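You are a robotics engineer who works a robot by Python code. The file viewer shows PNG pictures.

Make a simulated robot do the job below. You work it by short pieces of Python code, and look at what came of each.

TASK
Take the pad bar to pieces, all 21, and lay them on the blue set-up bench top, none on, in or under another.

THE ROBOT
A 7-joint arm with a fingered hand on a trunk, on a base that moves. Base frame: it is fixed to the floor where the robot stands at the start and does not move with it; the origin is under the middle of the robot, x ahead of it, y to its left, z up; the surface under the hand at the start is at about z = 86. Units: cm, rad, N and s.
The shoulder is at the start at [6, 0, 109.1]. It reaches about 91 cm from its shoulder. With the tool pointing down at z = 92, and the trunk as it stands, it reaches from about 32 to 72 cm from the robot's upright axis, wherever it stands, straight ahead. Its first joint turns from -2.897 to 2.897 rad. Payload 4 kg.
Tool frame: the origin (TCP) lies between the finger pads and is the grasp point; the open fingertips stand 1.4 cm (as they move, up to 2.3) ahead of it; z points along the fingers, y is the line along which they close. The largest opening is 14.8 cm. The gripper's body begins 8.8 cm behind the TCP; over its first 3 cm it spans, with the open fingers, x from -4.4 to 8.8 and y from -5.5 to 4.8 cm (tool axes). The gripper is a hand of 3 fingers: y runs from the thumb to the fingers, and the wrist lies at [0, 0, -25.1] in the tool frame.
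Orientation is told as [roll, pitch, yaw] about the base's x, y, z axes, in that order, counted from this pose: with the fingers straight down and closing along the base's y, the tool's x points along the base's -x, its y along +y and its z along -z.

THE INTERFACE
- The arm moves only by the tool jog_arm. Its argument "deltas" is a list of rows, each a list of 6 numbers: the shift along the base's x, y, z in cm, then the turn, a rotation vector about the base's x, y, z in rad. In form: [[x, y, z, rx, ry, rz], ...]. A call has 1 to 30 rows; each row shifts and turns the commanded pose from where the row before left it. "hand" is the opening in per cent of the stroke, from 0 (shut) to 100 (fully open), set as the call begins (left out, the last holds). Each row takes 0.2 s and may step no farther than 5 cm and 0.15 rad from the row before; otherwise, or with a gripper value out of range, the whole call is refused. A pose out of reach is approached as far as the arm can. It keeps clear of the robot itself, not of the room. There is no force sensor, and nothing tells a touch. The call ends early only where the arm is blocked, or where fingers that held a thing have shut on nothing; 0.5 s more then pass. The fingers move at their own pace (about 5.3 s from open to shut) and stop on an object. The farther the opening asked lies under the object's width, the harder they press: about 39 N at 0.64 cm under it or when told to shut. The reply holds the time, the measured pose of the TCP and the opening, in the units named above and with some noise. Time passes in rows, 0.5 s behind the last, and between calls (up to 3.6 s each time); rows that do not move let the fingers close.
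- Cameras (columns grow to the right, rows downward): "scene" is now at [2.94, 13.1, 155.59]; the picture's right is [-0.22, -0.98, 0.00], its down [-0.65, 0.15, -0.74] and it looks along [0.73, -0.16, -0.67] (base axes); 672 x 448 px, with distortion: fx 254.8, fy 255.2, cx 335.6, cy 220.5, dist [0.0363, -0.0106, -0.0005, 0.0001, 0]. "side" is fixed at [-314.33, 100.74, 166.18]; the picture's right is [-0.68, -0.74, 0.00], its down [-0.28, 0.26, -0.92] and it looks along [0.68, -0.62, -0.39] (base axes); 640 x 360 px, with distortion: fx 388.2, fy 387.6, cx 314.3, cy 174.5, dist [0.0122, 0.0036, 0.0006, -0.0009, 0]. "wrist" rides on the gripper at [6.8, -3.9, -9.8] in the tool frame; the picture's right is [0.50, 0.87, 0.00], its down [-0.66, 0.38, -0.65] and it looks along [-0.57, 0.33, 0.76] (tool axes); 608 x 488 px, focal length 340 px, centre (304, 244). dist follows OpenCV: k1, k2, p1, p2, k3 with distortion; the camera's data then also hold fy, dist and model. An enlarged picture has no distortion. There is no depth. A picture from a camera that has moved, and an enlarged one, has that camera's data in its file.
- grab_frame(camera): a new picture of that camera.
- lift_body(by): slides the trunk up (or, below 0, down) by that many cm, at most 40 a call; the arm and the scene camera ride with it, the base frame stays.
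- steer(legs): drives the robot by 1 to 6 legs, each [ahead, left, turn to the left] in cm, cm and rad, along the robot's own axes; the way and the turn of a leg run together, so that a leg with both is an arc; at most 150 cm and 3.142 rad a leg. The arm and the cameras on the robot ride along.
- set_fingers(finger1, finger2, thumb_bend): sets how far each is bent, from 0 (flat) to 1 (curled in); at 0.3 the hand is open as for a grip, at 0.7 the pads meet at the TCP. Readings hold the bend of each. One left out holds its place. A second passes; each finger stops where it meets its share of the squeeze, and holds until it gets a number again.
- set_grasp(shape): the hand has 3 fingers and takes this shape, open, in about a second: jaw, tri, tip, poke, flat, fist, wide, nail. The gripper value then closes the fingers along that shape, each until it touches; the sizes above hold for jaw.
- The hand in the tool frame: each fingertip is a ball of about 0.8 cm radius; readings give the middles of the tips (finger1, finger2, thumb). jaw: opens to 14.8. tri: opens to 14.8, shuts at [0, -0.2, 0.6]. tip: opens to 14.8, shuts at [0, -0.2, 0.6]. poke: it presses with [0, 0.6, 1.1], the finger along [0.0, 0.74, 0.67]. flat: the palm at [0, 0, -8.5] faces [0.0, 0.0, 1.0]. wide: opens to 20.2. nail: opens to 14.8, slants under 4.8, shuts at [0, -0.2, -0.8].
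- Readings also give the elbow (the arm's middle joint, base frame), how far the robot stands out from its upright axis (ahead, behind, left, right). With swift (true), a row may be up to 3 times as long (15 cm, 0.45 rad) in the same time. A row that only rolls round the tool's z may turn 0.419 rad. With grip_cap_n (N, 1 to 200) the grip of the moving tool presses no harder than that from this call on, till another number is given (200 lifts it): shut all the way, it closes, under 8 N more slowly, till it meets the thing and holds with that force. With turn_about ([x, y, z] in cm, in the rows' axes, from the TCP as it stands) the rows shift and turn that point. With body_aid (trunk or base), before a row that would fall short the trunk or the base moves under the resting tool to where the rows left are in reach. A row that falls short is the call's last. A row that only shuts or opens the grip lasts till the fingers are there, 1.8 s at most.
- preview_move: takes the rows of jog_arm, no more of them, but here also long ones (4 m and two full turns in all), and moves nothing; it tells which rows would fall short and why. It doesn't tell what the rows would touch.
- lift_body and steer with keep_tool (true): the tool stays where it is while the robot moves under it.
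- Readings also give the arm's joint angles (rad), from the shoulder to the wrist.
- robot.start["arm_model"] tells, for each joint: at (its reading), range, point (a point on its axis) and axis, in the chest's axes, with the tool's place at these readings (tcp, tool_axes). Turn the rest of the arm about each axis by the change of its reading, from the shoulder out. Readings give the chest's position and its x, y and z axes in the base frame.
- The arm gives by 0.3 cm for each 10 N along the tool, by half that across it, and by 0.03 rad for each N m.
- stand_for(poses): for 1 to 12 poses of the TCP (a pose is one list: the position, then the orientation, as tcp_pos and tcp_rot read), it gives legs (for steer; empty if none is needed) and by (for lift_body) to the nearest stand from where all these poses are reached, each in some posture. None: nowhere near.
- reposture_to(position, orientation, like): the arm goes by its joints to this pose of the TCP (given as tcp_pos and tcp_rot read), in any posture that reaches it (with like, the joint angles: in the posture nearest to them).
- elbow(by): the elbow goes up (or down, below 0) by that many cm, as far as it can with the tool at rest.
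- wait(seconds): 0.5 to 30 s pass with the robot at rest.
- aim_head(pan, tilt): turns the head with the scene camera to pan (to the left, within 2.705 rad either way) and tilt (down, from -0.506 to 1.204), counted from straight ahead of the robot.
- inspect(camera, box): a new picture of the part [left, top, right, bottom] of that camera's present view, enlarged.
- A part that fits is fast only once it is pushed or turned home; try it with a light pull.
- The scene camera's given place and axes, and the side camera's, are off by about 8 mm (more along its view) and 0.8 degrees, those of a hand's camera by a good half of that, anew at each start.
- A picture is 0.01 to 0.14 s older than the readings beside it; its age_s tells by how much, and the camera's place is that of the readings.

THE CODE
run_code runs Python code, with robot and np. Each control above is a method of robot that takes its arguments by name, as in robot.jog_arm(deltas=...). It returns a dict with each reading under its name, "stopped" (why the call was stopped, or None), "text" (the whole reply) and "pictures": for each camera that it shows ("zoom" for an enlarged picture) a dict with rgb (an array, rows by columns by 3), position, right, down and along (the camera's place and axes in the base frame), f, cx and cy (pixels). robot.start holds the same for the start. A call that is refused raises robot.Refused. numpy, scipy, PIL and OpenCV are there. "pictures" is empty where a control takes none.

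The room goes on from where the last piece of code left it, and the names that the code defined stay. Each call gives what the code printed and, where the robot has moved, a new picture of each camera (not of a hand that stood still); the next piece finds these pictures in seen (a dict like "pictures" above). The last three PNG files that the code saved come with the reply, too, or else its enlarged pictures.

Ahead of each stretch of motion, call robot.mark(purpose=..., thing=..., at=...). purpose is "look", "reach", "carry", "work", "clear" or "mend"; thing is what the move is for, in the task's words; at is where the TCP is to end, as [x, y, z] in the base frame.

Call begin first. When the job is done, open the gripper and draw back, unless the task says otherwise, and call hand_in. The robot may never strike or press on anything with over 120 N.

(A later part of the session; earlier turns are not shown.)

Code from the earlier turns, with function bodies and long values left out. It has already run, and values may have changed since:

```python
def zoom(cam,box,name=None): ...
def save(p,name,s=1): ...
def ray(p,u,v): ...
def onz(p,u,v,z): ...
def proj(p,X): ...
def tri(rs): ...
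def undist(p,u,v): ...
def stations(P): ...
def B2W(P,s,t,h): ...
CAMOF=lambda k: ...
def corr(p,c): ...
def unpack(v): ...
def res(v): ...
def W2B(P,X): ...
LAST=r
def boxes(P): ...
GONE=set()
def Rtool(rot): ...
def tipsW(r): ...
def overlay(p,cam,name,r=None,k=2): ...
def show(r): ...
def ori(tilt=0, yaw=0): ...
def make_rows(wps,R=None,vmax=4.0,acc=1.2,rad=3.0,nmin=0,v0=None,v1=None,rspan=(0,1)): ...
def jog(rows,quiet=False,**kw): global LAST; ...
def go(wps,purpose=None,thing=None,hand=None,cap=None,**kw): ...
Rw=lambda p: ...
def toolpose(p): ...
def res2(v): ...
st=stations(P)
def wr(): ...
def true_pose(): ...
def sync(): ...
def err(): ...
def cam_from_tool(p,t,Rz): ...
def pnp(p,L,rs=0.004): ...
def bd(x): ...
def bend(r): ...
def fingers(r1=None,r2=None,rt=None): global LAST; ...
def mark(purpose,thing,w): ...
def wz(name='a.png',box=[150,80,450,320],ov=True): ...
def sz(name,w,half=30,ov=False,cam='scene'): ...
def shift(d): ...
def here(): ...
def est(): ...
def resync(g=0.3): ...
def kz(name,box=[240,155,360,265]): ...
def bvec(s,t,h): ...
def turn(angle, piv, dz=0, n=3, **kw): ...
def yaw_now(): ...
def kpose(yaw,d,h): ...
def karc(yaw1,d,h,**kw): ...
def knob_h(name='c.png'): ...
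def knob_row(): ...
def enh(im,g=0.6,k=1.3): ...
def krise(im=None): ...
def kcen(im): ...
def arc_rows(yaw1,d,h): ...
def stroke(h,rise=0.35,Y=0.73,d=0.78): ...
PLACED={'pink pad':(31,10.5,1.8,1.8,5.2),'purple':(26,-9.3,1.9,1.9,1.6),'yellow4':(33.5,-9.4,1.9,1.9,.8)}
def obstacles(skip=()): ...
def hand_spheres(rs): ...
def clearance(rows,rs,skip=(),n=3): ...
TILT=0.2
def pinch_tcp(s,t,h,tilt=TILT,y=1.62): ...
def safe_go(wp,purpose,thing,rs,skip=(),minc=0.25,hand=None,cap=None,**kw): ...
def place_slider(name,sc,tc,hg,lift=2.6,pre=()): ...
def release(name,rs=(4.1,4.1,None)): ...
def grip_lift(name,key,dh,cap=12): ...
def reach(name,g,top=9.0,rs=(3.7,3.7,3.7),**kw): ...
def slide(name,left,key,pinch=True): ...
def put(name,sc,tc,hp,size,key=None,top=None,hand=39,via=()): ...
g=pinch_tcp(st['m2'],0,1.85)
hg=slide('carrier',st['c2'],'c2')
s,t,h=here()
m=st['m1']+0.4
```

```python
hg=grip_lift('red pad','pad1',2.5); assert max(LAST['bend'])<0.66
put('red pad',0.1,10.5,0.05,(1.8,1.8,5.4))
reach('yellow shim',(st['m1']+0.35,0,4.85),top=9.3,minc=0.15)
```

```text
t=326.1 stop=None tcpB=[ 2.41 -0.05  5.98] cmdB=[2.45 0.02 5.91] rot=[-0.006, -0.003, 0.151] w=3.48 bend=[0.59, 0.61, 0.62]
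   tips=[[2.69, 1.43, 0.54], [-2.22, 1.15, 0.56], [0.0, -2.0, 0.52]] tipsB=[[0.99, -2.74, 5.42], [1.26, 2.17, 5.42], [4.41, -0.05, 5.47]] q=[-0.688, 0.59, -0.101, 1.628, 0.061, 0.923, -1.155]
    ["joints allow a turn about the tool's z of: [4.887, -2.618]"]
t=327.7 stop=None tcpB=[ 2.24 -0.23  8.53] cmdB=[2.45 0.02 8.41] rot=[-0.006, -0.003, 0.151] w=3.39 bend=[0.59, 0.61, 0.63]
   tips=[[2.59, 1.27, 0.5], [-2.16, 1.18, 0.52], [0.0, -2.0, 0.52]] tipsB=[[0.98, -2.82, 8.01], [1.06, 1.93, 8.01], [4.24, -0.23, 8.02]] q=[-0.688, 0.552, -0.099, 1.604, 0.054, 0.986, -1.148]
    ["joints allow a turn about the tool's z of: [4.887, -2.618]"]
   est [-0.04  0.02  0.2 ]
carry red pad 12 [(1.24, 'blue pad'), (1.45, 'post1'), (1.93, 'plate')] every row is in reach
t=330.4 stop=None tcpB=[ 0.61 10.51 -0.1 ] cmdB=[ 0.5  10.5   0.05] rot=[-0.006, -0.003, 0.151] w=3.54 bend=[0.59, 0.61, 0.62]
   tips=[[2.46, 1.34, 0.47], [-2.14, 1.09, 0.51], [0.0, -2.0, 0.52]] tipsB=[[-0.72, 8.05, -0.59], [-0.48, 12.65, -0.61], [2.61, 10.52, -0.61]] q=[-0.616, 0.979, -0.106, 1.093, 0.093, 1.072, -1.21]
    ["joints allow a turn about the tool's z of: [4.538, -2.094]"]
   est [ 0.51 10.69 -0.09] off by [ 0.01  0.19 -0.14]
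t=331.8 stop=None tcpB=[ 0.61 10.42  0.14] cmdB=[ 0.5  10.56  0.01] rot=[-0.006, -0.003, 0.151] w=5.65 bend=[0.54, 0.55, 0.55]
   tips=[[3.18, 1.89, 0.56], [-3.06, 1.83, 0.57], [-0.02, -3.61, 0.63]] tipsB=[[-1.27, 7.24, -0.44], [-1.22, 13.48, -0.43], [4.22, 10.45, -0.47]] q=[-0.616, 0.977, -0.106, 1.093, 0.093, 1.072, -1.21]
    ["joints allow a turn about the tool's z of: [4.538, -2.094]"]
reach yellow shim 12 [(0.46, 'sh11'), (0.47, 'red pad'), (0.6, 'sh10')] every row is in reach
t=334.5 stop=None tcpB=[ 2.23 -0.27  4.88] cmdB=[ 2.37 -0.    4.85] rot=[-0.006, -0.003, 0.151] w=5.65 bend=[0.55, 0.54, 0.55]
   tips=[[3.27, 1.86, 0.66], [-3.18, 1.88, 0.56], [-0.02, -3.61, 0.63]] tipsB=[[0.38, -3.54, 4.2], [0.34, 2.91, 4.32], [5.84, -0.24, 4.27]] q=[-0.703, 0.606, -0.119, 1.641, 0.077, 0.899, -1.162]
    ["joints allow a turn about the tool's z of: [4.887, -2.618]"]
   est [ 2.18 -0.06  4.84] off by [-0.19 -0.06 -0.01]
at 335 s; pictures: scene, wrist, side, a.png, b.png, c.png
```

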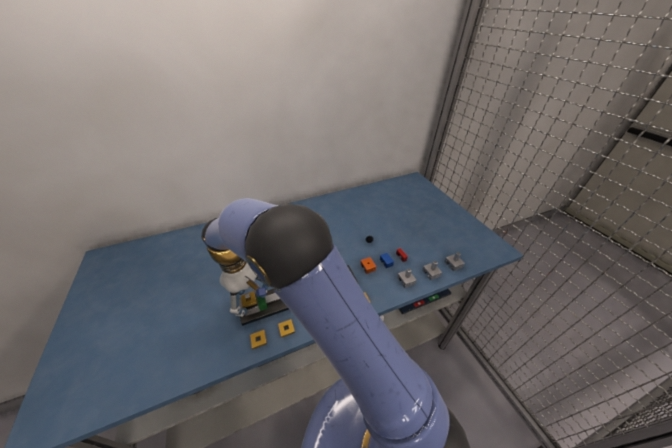

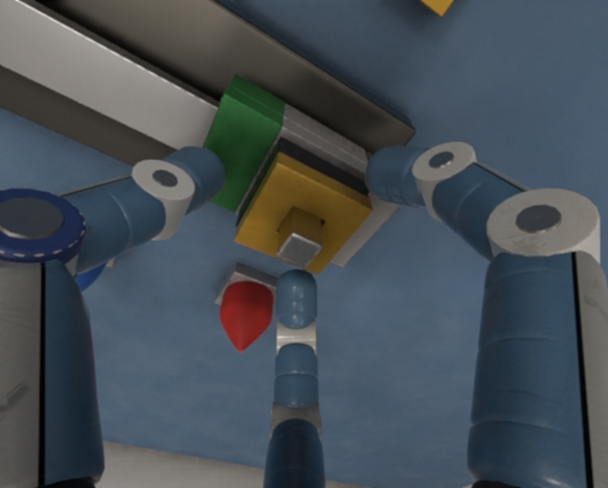

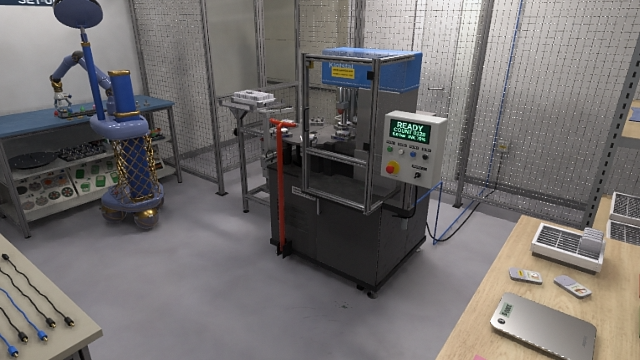

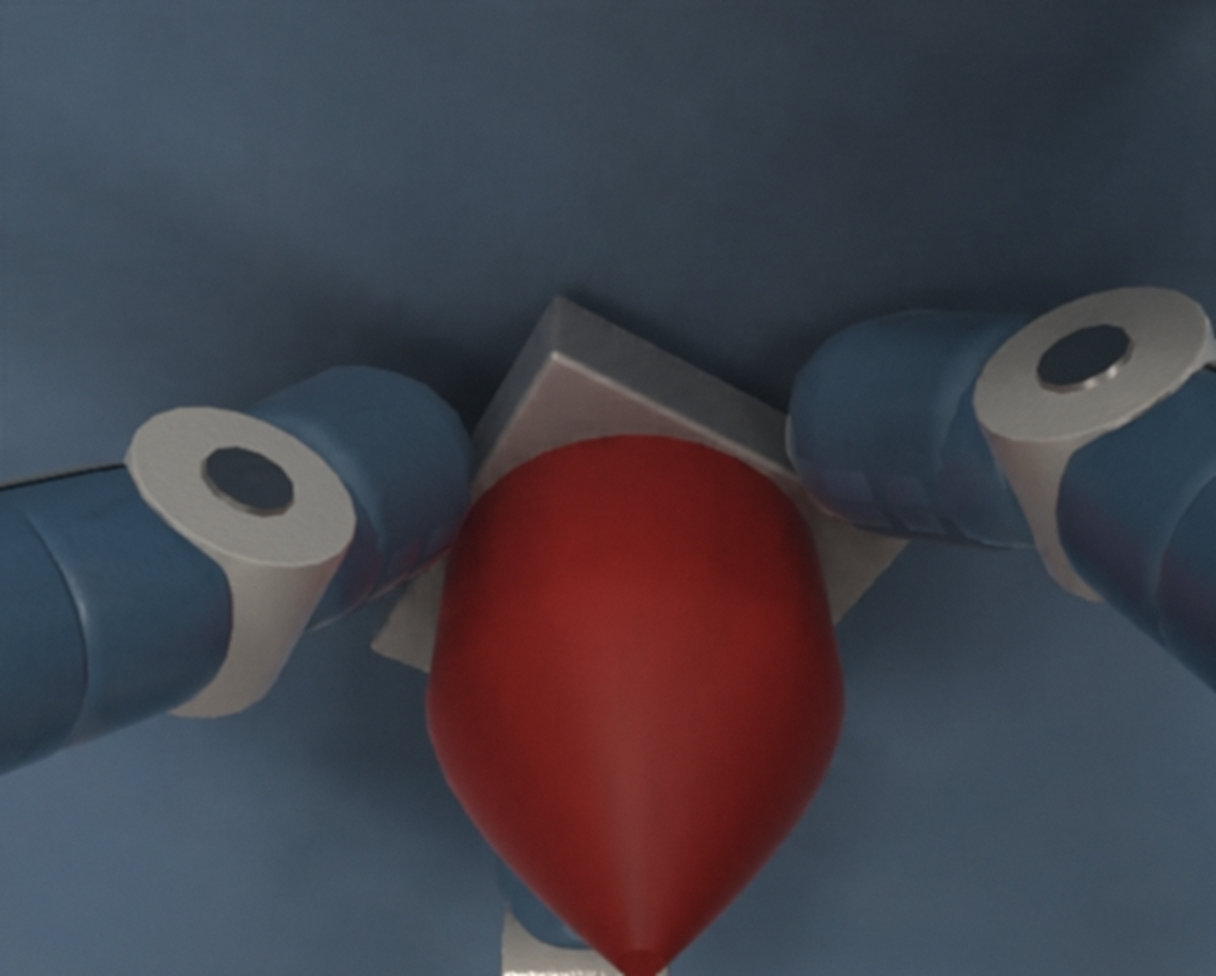

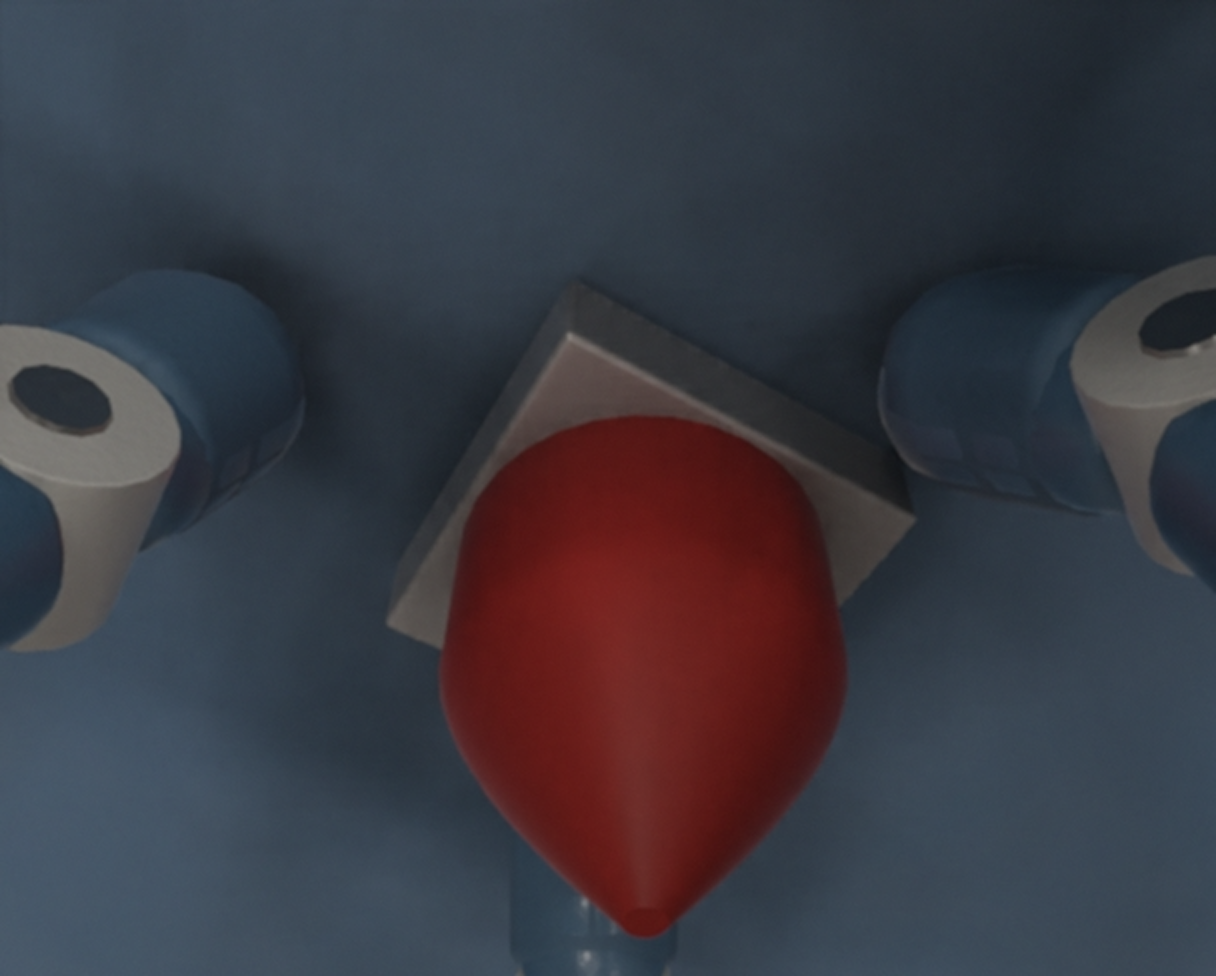

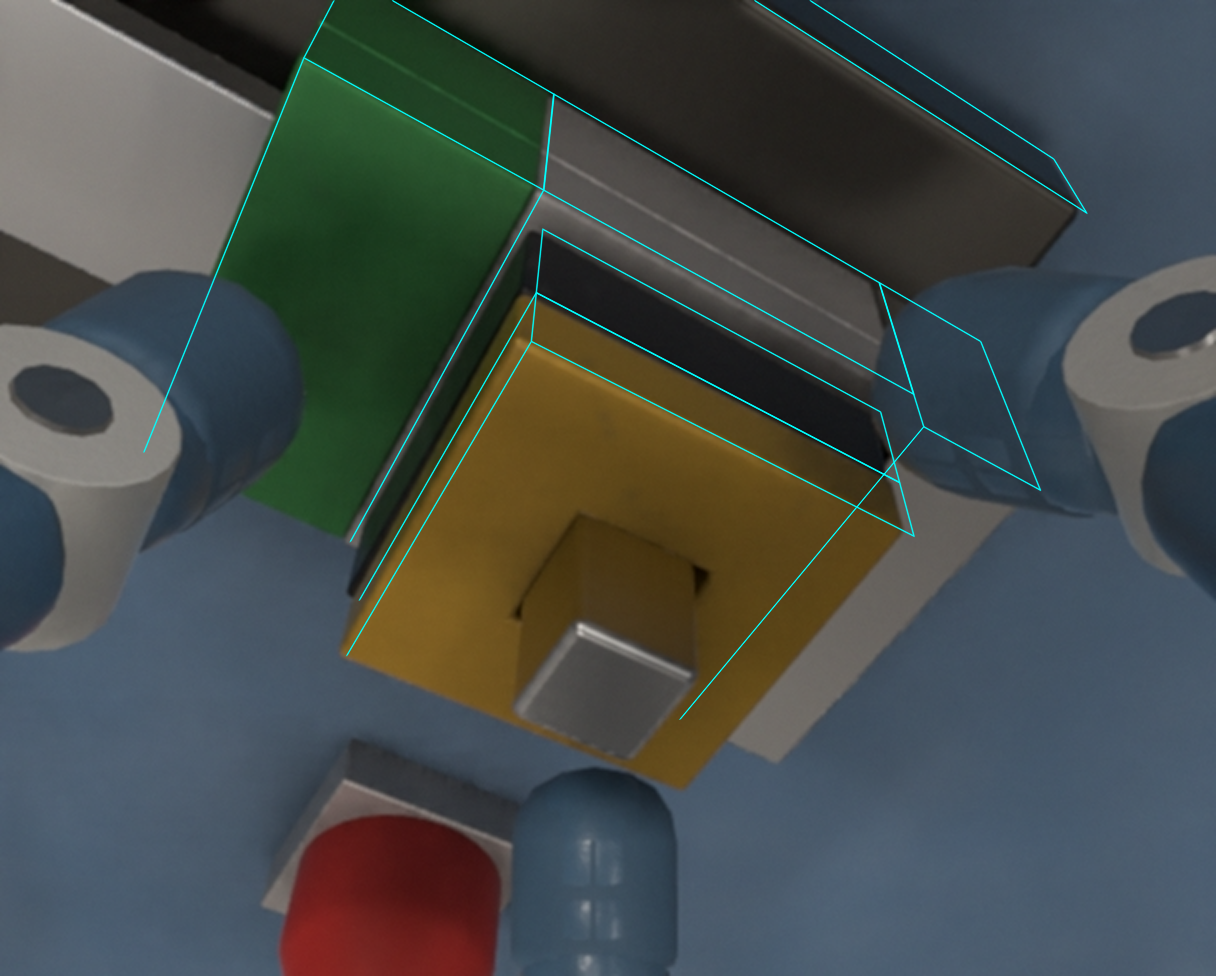

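```python
hg=grip_lift('yellow shim','sh11',3.3,cap=10)
wz('a.png',ov=False); sz('b.png',(3,0,5),20,cam='side')
```

```text
t=336.0 stop=None tcpB=[ 2.27 -0.25  4.87] cmdB=[ 2.31 -0.02  4.85] rot=[-0.006, -0.003, 0.151] w=3.66 bend=[0.59, 0.6, 0.62]
   tips=[[2.48, 1.3, 0.46], [-2.38, 1.32, 0.44], [0.04, -2.15, 0.51]] tipsB=[[0.98, -2.74, 4.39], [0.95, 2.12, 4.43], [4.42, -0.29, 4.37]] q=[-0.703, 0.606, -0.119, 1.641, 0.077, 0.897, -1.164]
    ["joints allow a turn about the tool's z of: [4.887, -2.618]"]
t=337.6 stop=None tcpB=[ 2.26 -0.21  8.32] cmdB=[ 2.31 -0.02  8.15] rot=[-0.007, -0.007, 0.154] w=3.61 bend=[0.59, 0.6, 0.62]
   tips=[[2.51, 1.36, 0.51], [-2.38, 1.32, 0.44], [0.04, -2.04, 0.41]] tipsB=[[0.92, -2.73, 7.78], [0.94, 2.16, 7.88], [4.31, -0.24, 7.92]] q=[-0.702, 0.553, -0.117, 1.609, 0.066, 0.979, -1.155]
    ["joints allow a turn about the tool's z of: [4.887, -2.618]"]
   est [0.02 0.07 0.08]
at 338 s; pictures: scene, wrist, side, a.png, b.png
```

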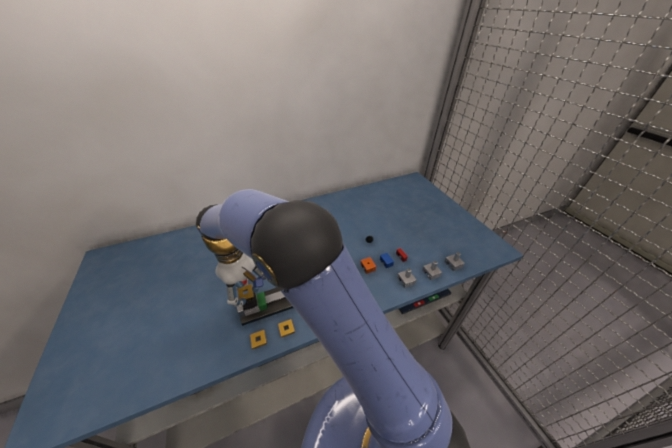

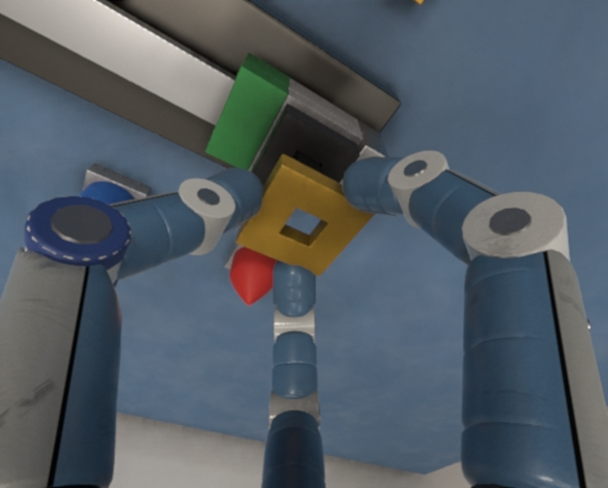

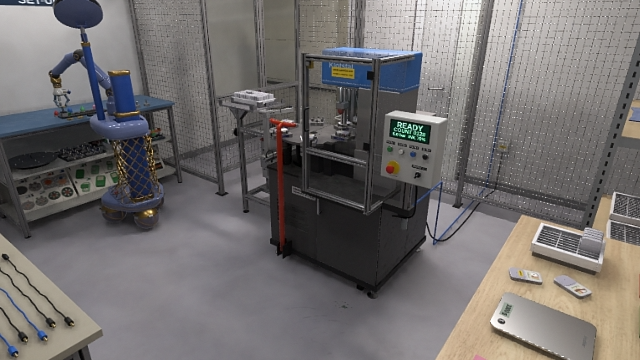

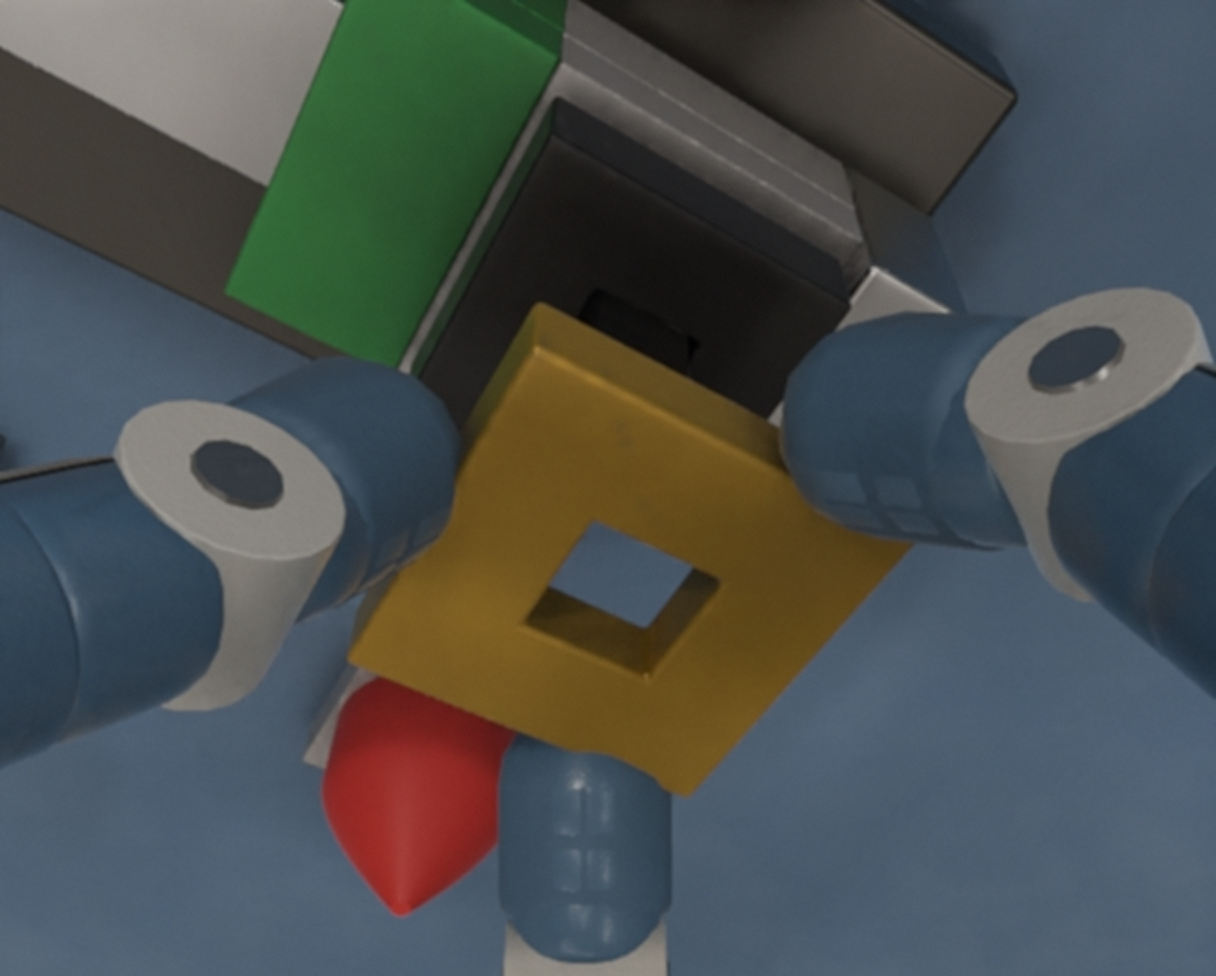

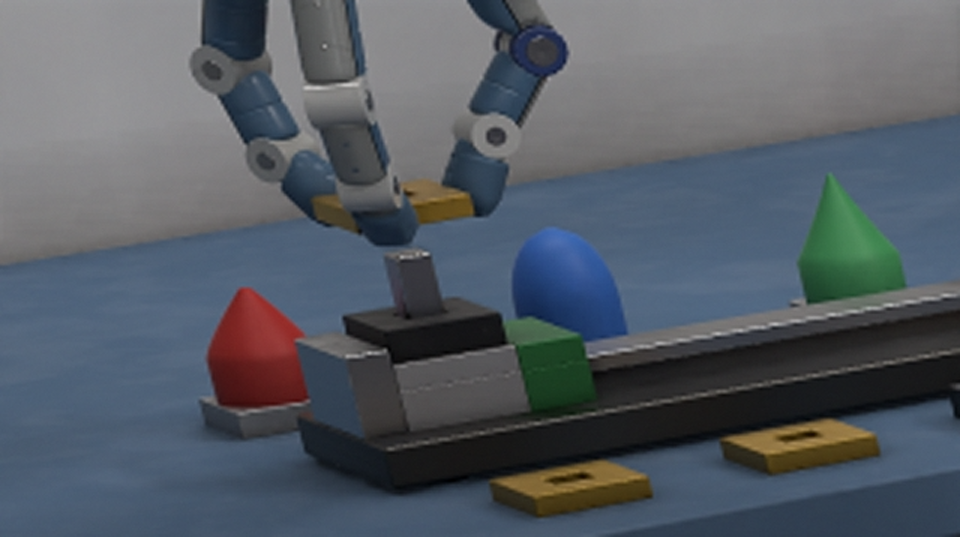

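```python
put('yellow shim',-5.4,-9.2,0.03,(1.9,1.9,0.8),key='yellow1',top=8.6)
reach('black shim',(st['m1']+0.55,0,4.1),top=9.0,minc=0.15)
```

```text
carry yellow shim 13 [(1.36, 'post1'), (1.67, 'yellow2b'), (3.09, 'sh10')] every row is in reach
t=340.5 stop=None tcpB=[-4.78 -9.27  0.19] cmdB=[-5.   -9.2   0.03] rot=[-0.002, 0.002, 0.149] w=3.64 bend=[0.59, 0.6, 0.62]
   tips=[[2.51, 1.36, 0.51], [-2.38, 1.32, 0.44], [0.04, -2.04, 0.41]] tipsB=[[-6.14, -11.78, -0.32], [-6.1, -6.89, -0.26], [-2.74, -9.31, -0.22]] q=[-0.908, 0.606, -0.084, 1.82, 0.07, 0.723, -0.934]
    ["joints allow a turn about the tool's z of: [4.712, -2.967]"]
   est [-4.84 -9.1   0.09] off by [0.16 0.1  0.06]
t=341.8 stop=None tcpB=[-4.78 -9.29  0.21] cmdB=[-4.95 -9.17  0.05] rot=[-0.002, 0.0, 0.149] w=5.81 bend=[0.54, 0.54, 0.54]
   tips=[[3.15, 1.89, 0.59], [-3.17, 1.84, 0.53], [0.0, -3.61, 0.59]] tipsB=[[-6.67, -12.44, -0.39], [-6.62, -6.12, -0.33], [-1.17, -9.29, -0.38]] q=[-0.909, 0.604, -0.084, 1.82, 0.07, 0.723, -0.934]
    ["joints allow a turn about the tool's z of: [4.712, -2.967]"]
reach black shim 12 [(0.24, 'g'), (0.42, 'yellow1'), (0.46, 'sh10')] every row is in reach
t=344.5 stop=None tcpB=[2.68 0.03 4.24] cmdB=[2.57 0.   4.1 ] rot=[-0.007, -0.002, 0.153] w=5.78 bend=[0.54, 0.54, 0.54]
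   tips=[[3.15, 1.89, 0.59], [-3.17, 1.84, 0.53], [0.03, -3.66, 0.57]] tipsB=[[0.81, -3.13, 3.63], [0.84, 3.19, 3.7], [6.35, 0.01, 3.69]] q=[-0.698, 0.616, -0.122, 1.644, 0.084, 0.887, -1.175]
    ["joints allow a turn about the tool's z of: [4.887, -2.618]"]
   est [2.67 0.07 4.23] off by [0.1  0.07 0.13]
at 345 s; pictures: scene, wrist, side, a.png, b.png, c.png
```

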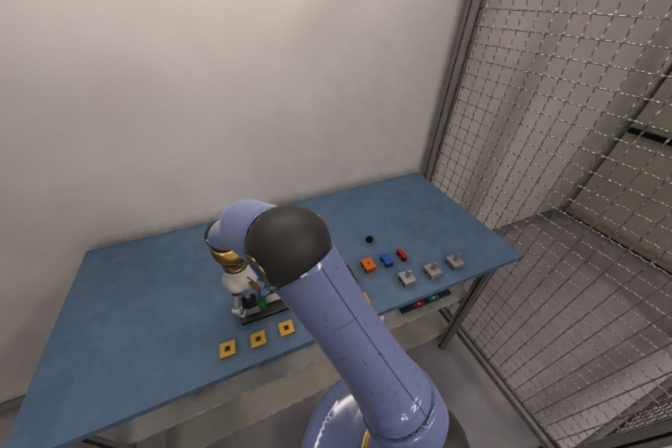

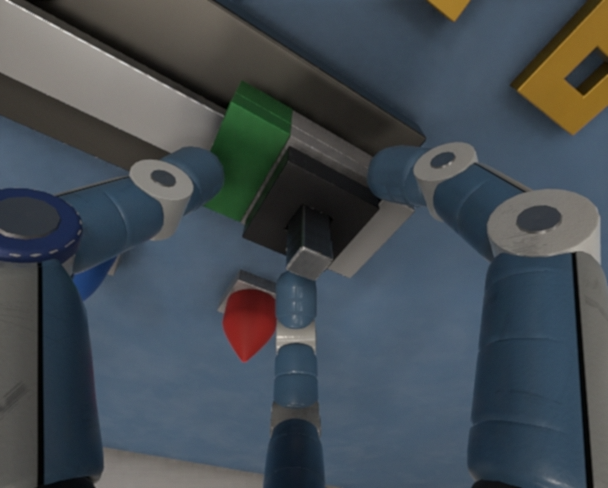

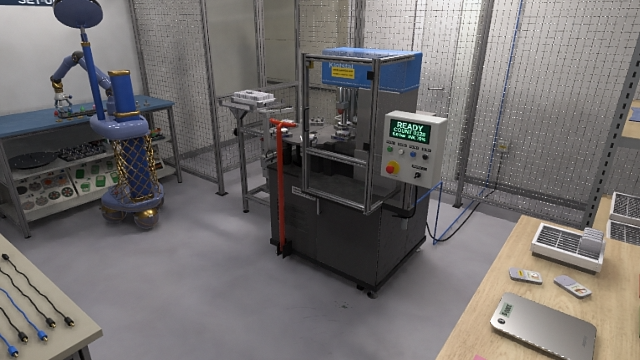

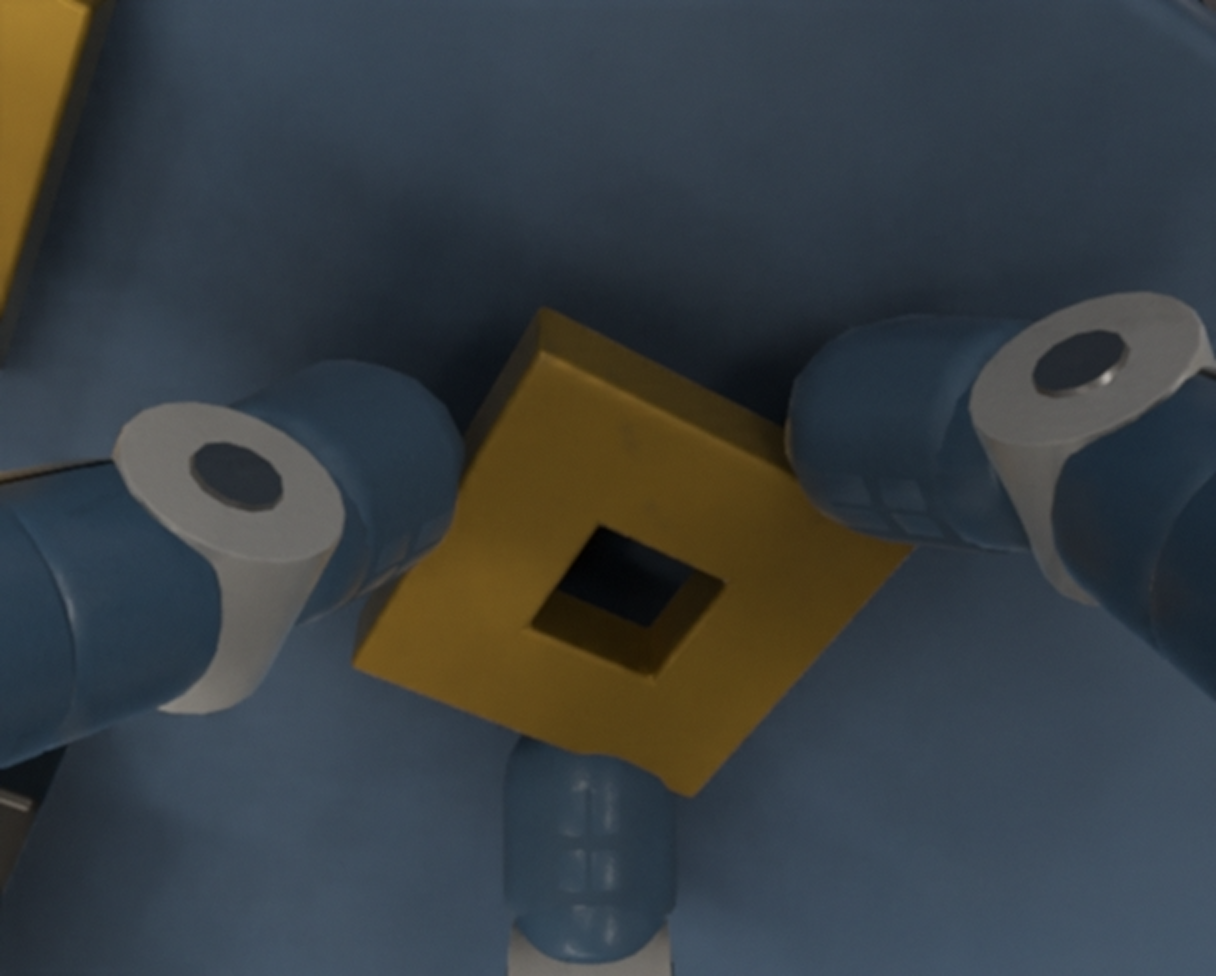

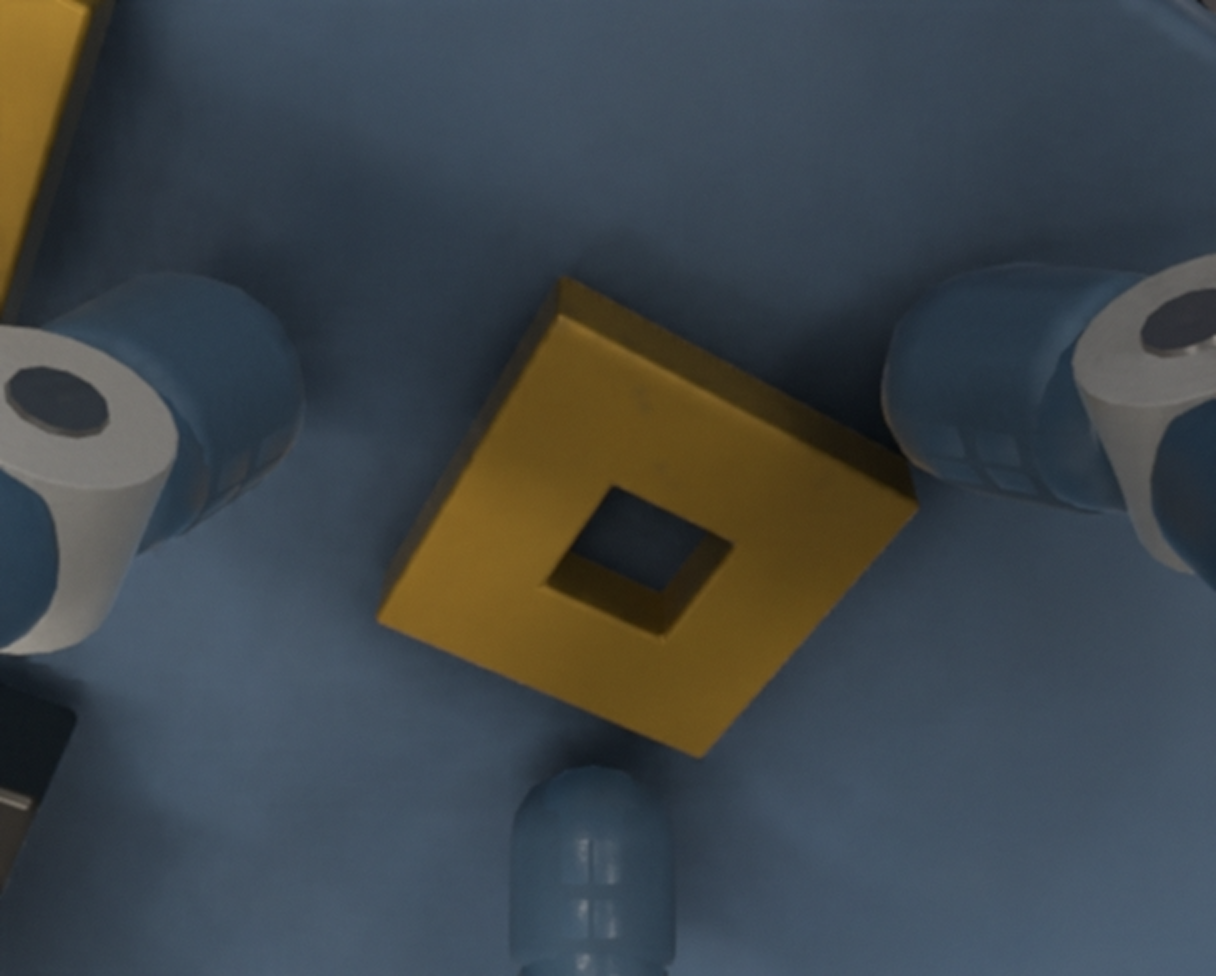

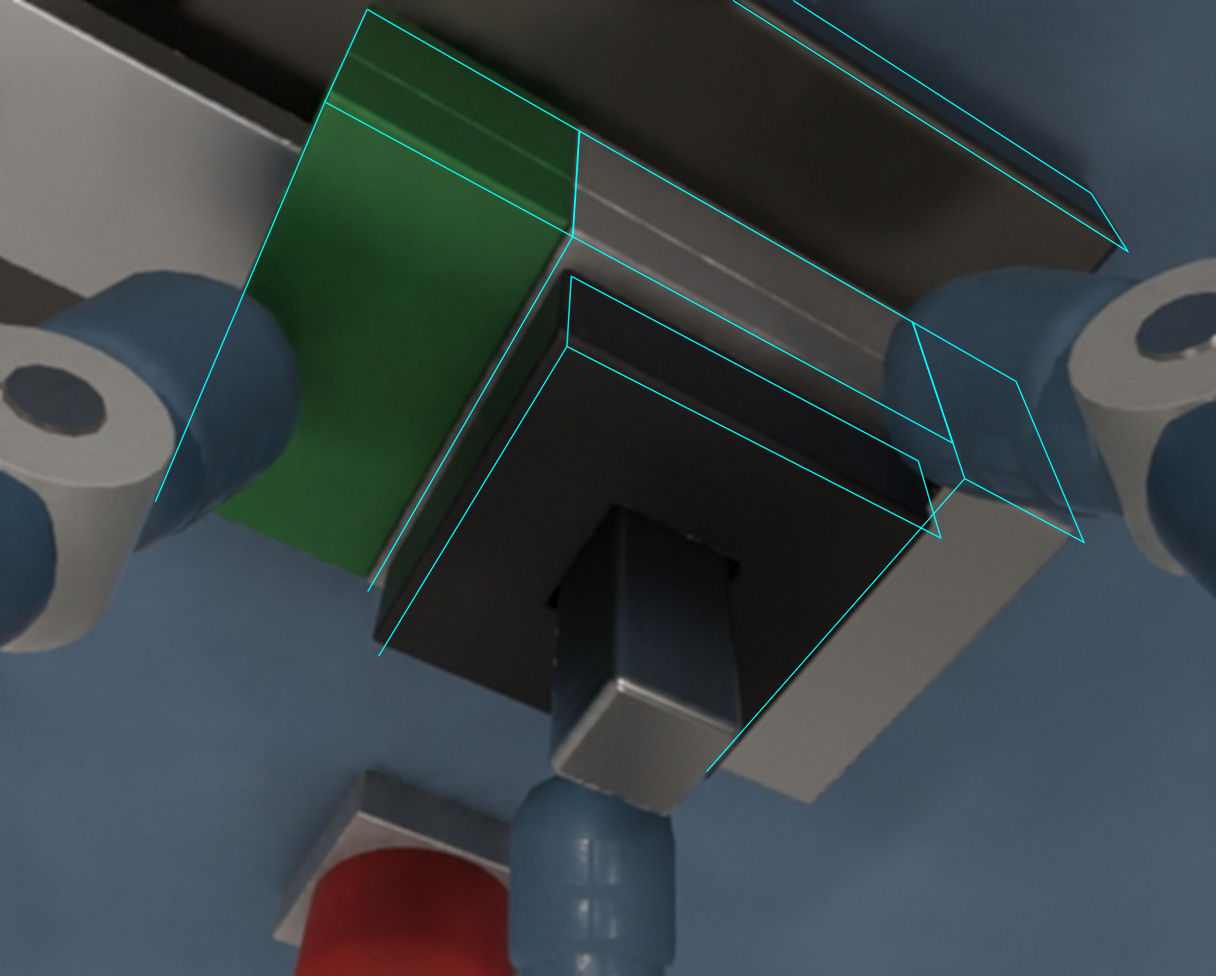

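```python
s,t,h=here(); h-=0.23; mark('work','black shim',(s,t,h+4.6))
jog([[0,0,-0.23,0,0,0],[0]*6]+[[0]*6]*4,hand=0,grip_cap_n=12); GONE.add('sh10'); print(est())
assert LAST['bend'][2]>0.615
jog(make_rows([(s,t,h+4.6)],vmax=1.1,acc=0.3)); assert max(LAST['bend'])<0.66
put('black shim',-10.3,0,0.17,(1.9,1.9,1.2),key='black1')
reach('green spacer',pinch_tcp(5.25,0,1.75),top=9.0,rs=(4.05,4.05,4.05),hand=44,cap=14,R=ori(TILT),rspan=(0.2,0.85),minc=0.15)
```

```text
t=346.2 stop=None tcpB=[ 2.55 -0.15  4.19] cmdB=[2.6  0.02 3.91] rot=[-0.007, -0.004, 0.153] w=3.44 bend=[0.59, 0.6, 0.63]
   tips=[[2.61, 1.38, 0.56], [-2.23, 1.18, 0.58], [0.02, -1.93, 0.5]] tipsB=[[1.18, -2.76, 3.61], [1.36, 2.08, 3.61], [4.48, -0.16, 3.7]] q=[-0.698, 0.62, -0.12, 1.646, 0.084, 0.881, -1.175]
    ["joints allow a turn about the tool's z of: [4.887, -2.618]"]
[2.53 0.   3.97]
t=348.2 stop=None tcpB=[ 2.69 -0.22  8.61] cmdB=[2.6  0.02 8.51] rot=[-0.007, -0.004, 0.153] w=3.48 bend=[0.59, 0.6, 0.63]
   tips=[[2.61, 1.38, 0.56], [-2.23, 1.18, 0.58], [0.02, -1.93, 0.5]] tipsB=[[1.32, -2.83, 8.03], [1.5, 2.01, 8.03], [4.62, -0.23, 8.12]] q=[-0.696, 0.548, -0.12, 1.611, 0.068, 0.986, -1.164]
    ["joints allow a turn about the tool's z of: [4.887, -2.618]"]
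carry black shim 13 [(1.39, 'post1'), (1.97, 'stop'), (3.51, 'c1')] every row is in reach
t=351.1 stop=None tcpB=[-10.04  -0.37   0.29] cmdB=[-9.9   0.    0.17] rot=[-0.007, -0.002, 0.153] w=3.45 bend=[0.59, 0.6, 0.63]
   tips=[[2.5, 1.4, 0.5], [-2.31, 1.34, 0.52], [0.0, -1.83, 0.47]] tipsB=[[-11.42, -2.87, -0.23], [-11.38, 1.94, -0.24], [-8.2, -0.36, -0.17]] q=[-0.867, 0.853, -0.091, 1.333, 0.077, 0.958, -0.958]
    ["joints allow a turn about the tool's z of: [4.538, -2.618]"]
   est [-9.94 -0.08  0.25] off by [-0.04 -0.08  0.08]
t=352.6 stop=None tcpB=[-10.04  -0.36   0.33] cmdB=[-9.91 -0.03  0.19] rot=[-0.007, -0.004, 0.153] w=5.69 bend=[0.54, 0.54, 0.55]
   tips=[[3.31, 1.86, 0.53], [-3.15, 1.95, 0.61], [0.03, -3.62, 0.61]] tipsB=[[-11.89, -3.67, -0.23], [-12.0, 2.79, -0.28], [-6.42, -0.37, -0.26]] q=[-0.867, 0.852, -0.091, 1.333, 0.077, 0.958, -0.958]
    ["joints allow a turn about the tool's z of: [4.538, -2.618]"]
reach green spacer 14 [(0.45, 'g'), (0.6, 'rail'), (0.67, 'c1')] every row is in reach
t=355.9 stop=None tcpB=[ 6.54 -0.26  2.8 ] cmdB=[6.71 0.   2.71] rot=[-0.204, -0.004, 0.155] w=6.42 bend=[0.52, 0.53, 0.53]
   tips=[[3.48, 2.16, 0.62], [-3.49, 1.94, 0.62], [0.04, -4.07, 0.61]] tipsB=[[4.57, -3.75, 1.74], [4.74, 3.22, 1.81], [10.64, -0.28, 3.02]] q=[-0.77, 0.663, -0.195, 1.644, -0.08, 0.934, -1.063]
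    ["joints allow a turn about the tool's z of: [4.887, -2.618]"]
   est [ 6.68 -0.13  2.77] off by [-0.03 -0.13  0.06]
at 356 s; pictures: scene, wrist, side, a.png, b.png, c.png
```

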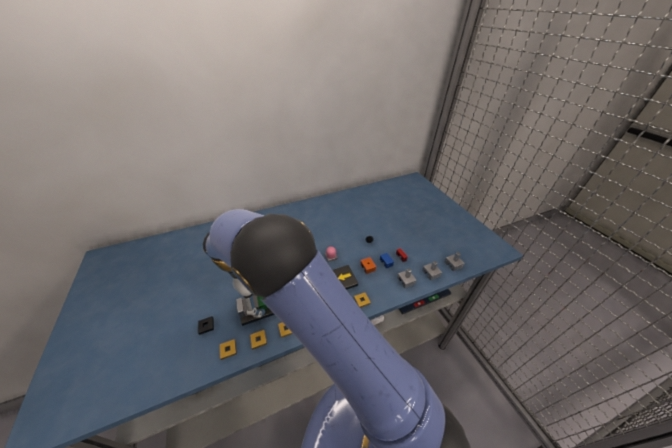

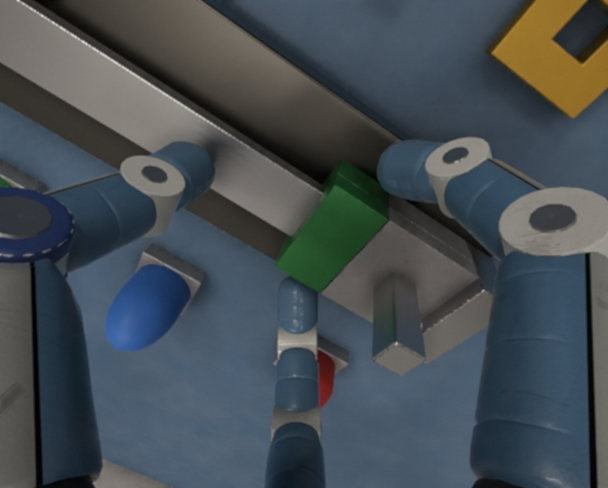

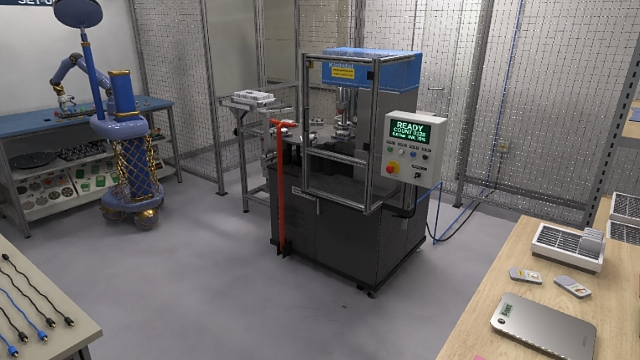

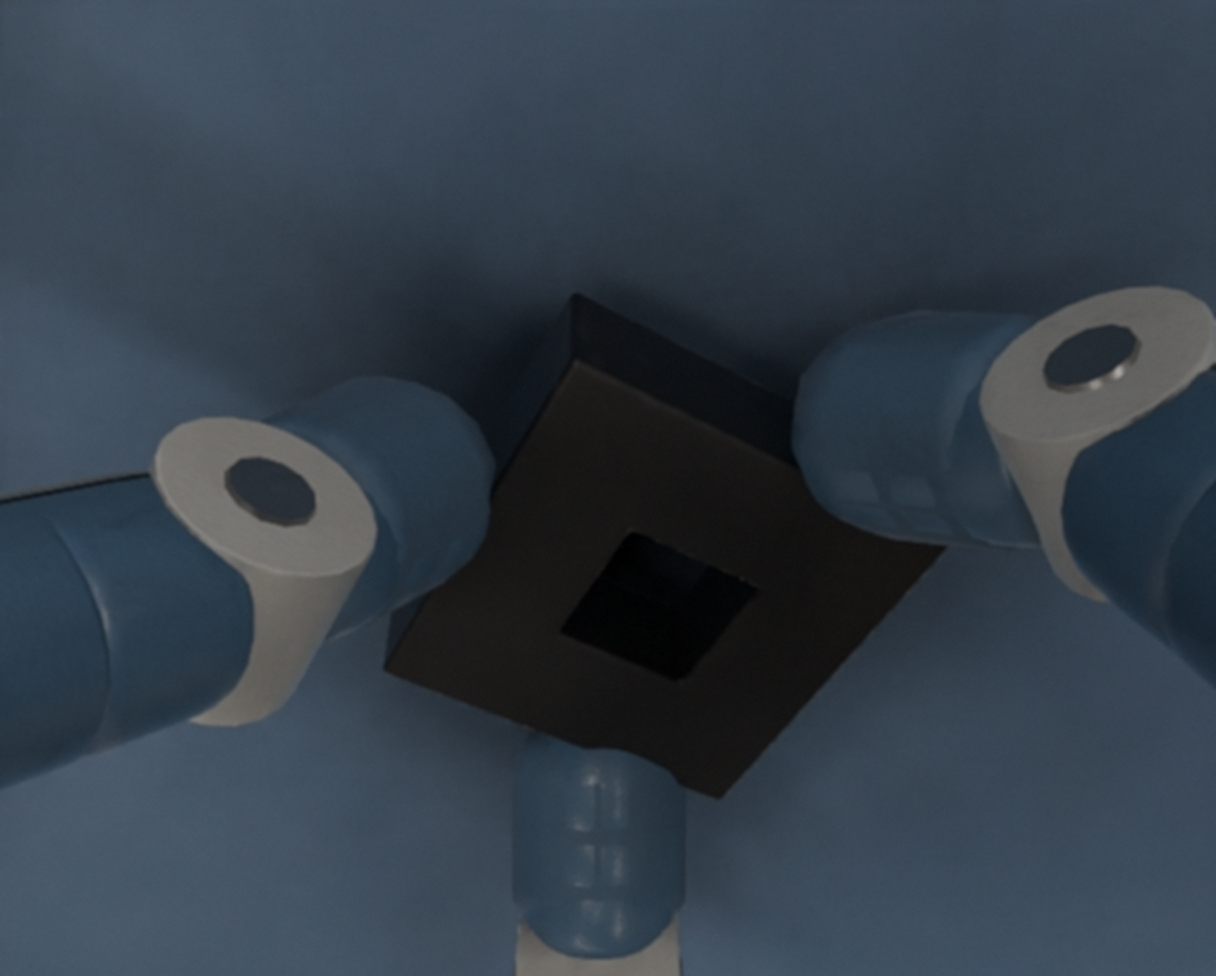

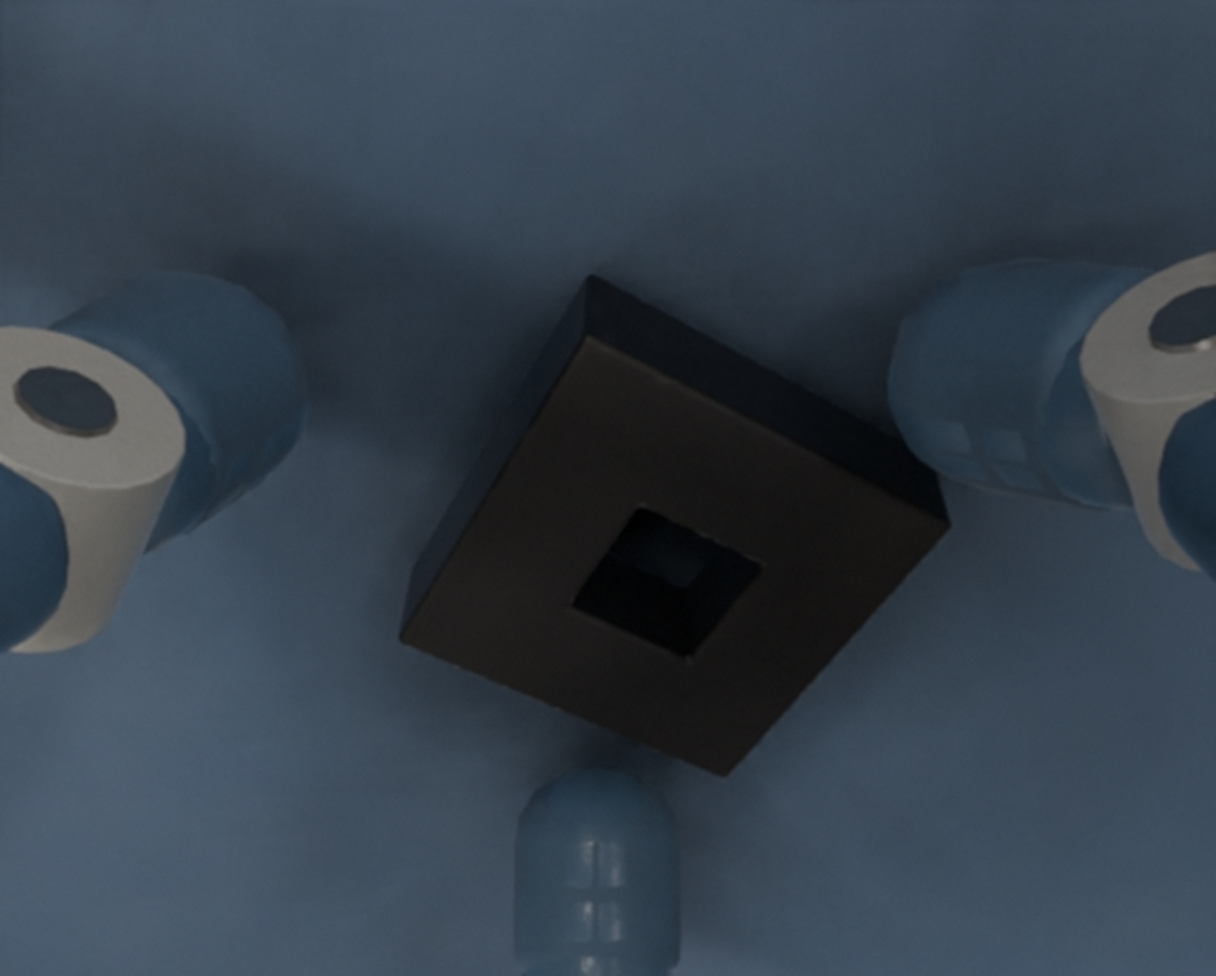

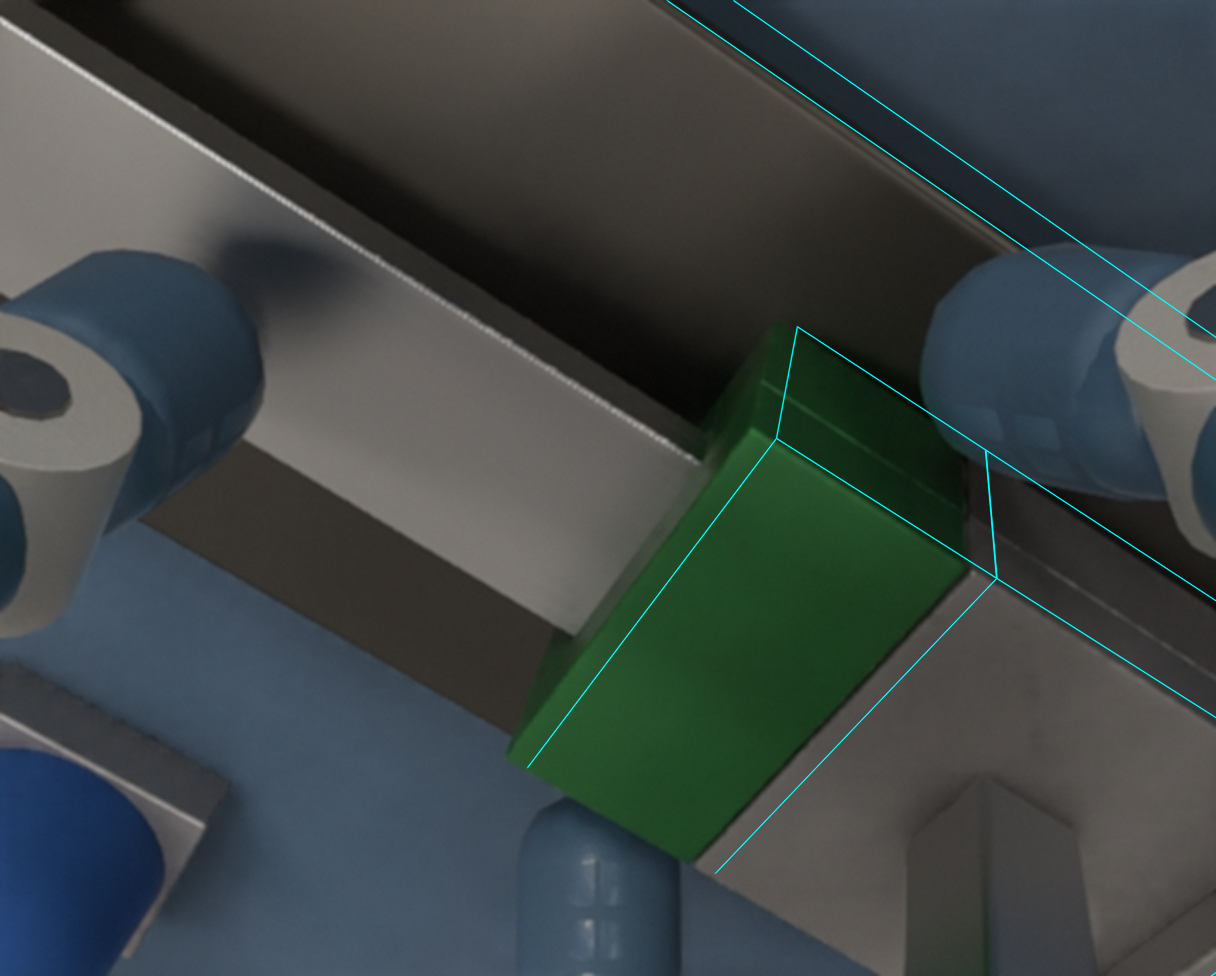

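```python
print(here(), st)
print(PLACED)
wz('a.png')
```

```text
[ 6.7  -0.04  2.73] {'c1': 0, 'g': np.float64(4.044190255256581), 'c2': np.float64(6.256200763178896), 'r': np.float64(10.300391018435477), 'c3': np.float64(11.915184222951027), 'b': np.float64(15.959374478207607), 'c4': np.float64(18.783249960809975), 'o': np.float64(22.827440216066556), 'e': np.float64(26.432803628804024), 'm1': np.float64(2.0220951276282904), 'm2': np.float64(8.278295890807186), 'm3': np.float64(13.937279350579317), 'm4': np.float64(20.805345088438266)}
{'pink pad': (31, 10.5, 1.8, 1.8, 5.2), 'purple': (26, -9.3, 1.9, 1.9, 1.6), 'yellow4': (33.5, -9.4, 1.9, 1.9, 0.8), 'screw': (47.3, 12.3, 2, 2, 2.8), 'clamp': (40.5, 1.5, 1.8, 2.2, 2.4), 'carrier4': (68.5, -8, 2.05, 2.2, 2.4), 'cpost4': (68.5, -8, 0.6, 0.6, 5.7), 'green pad': (20.7, 10.5, 1.8, 1.8, 5.9), 'black3': (18.2, -9.3, 1.9, 1.9, 1.2), 'blue sp': (47.5, 1.5, 1.4, 2.2, 2.4), 'carrier3': (59.2, -8, 2.05, 2.2, 2.4), 'cpost3': (59.2, -8, 0.6, 0.6, 5.7), 'blue pad': (10.4, 10.5, 1.8, 1.8, 5.6), 'yellow2a': (10.2, -9.3, 1.9, 1.9, 0.8), 'red sp': (53.7, 1.5, 0.8, 2.2, 2.4), 'yellow2b': (2.7, -9.5, 1.9, 1.9, 0.8), 'carrier2': (49.9, -8, 2.05, 2.2, 2.4), 'cpost2': (49.9, -8, 0.6, 0.6, 5.7), 'red pad': (0.1, 10.5, 1.8, 1.8, 5.4), 'yellow1': (-5.4, -9.2, 1.9, 1.9, 0.8), 'black1': (-10.3, 0, 1.9, 1.9, 1.2)}
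at 356 s; pictures: a.png
```

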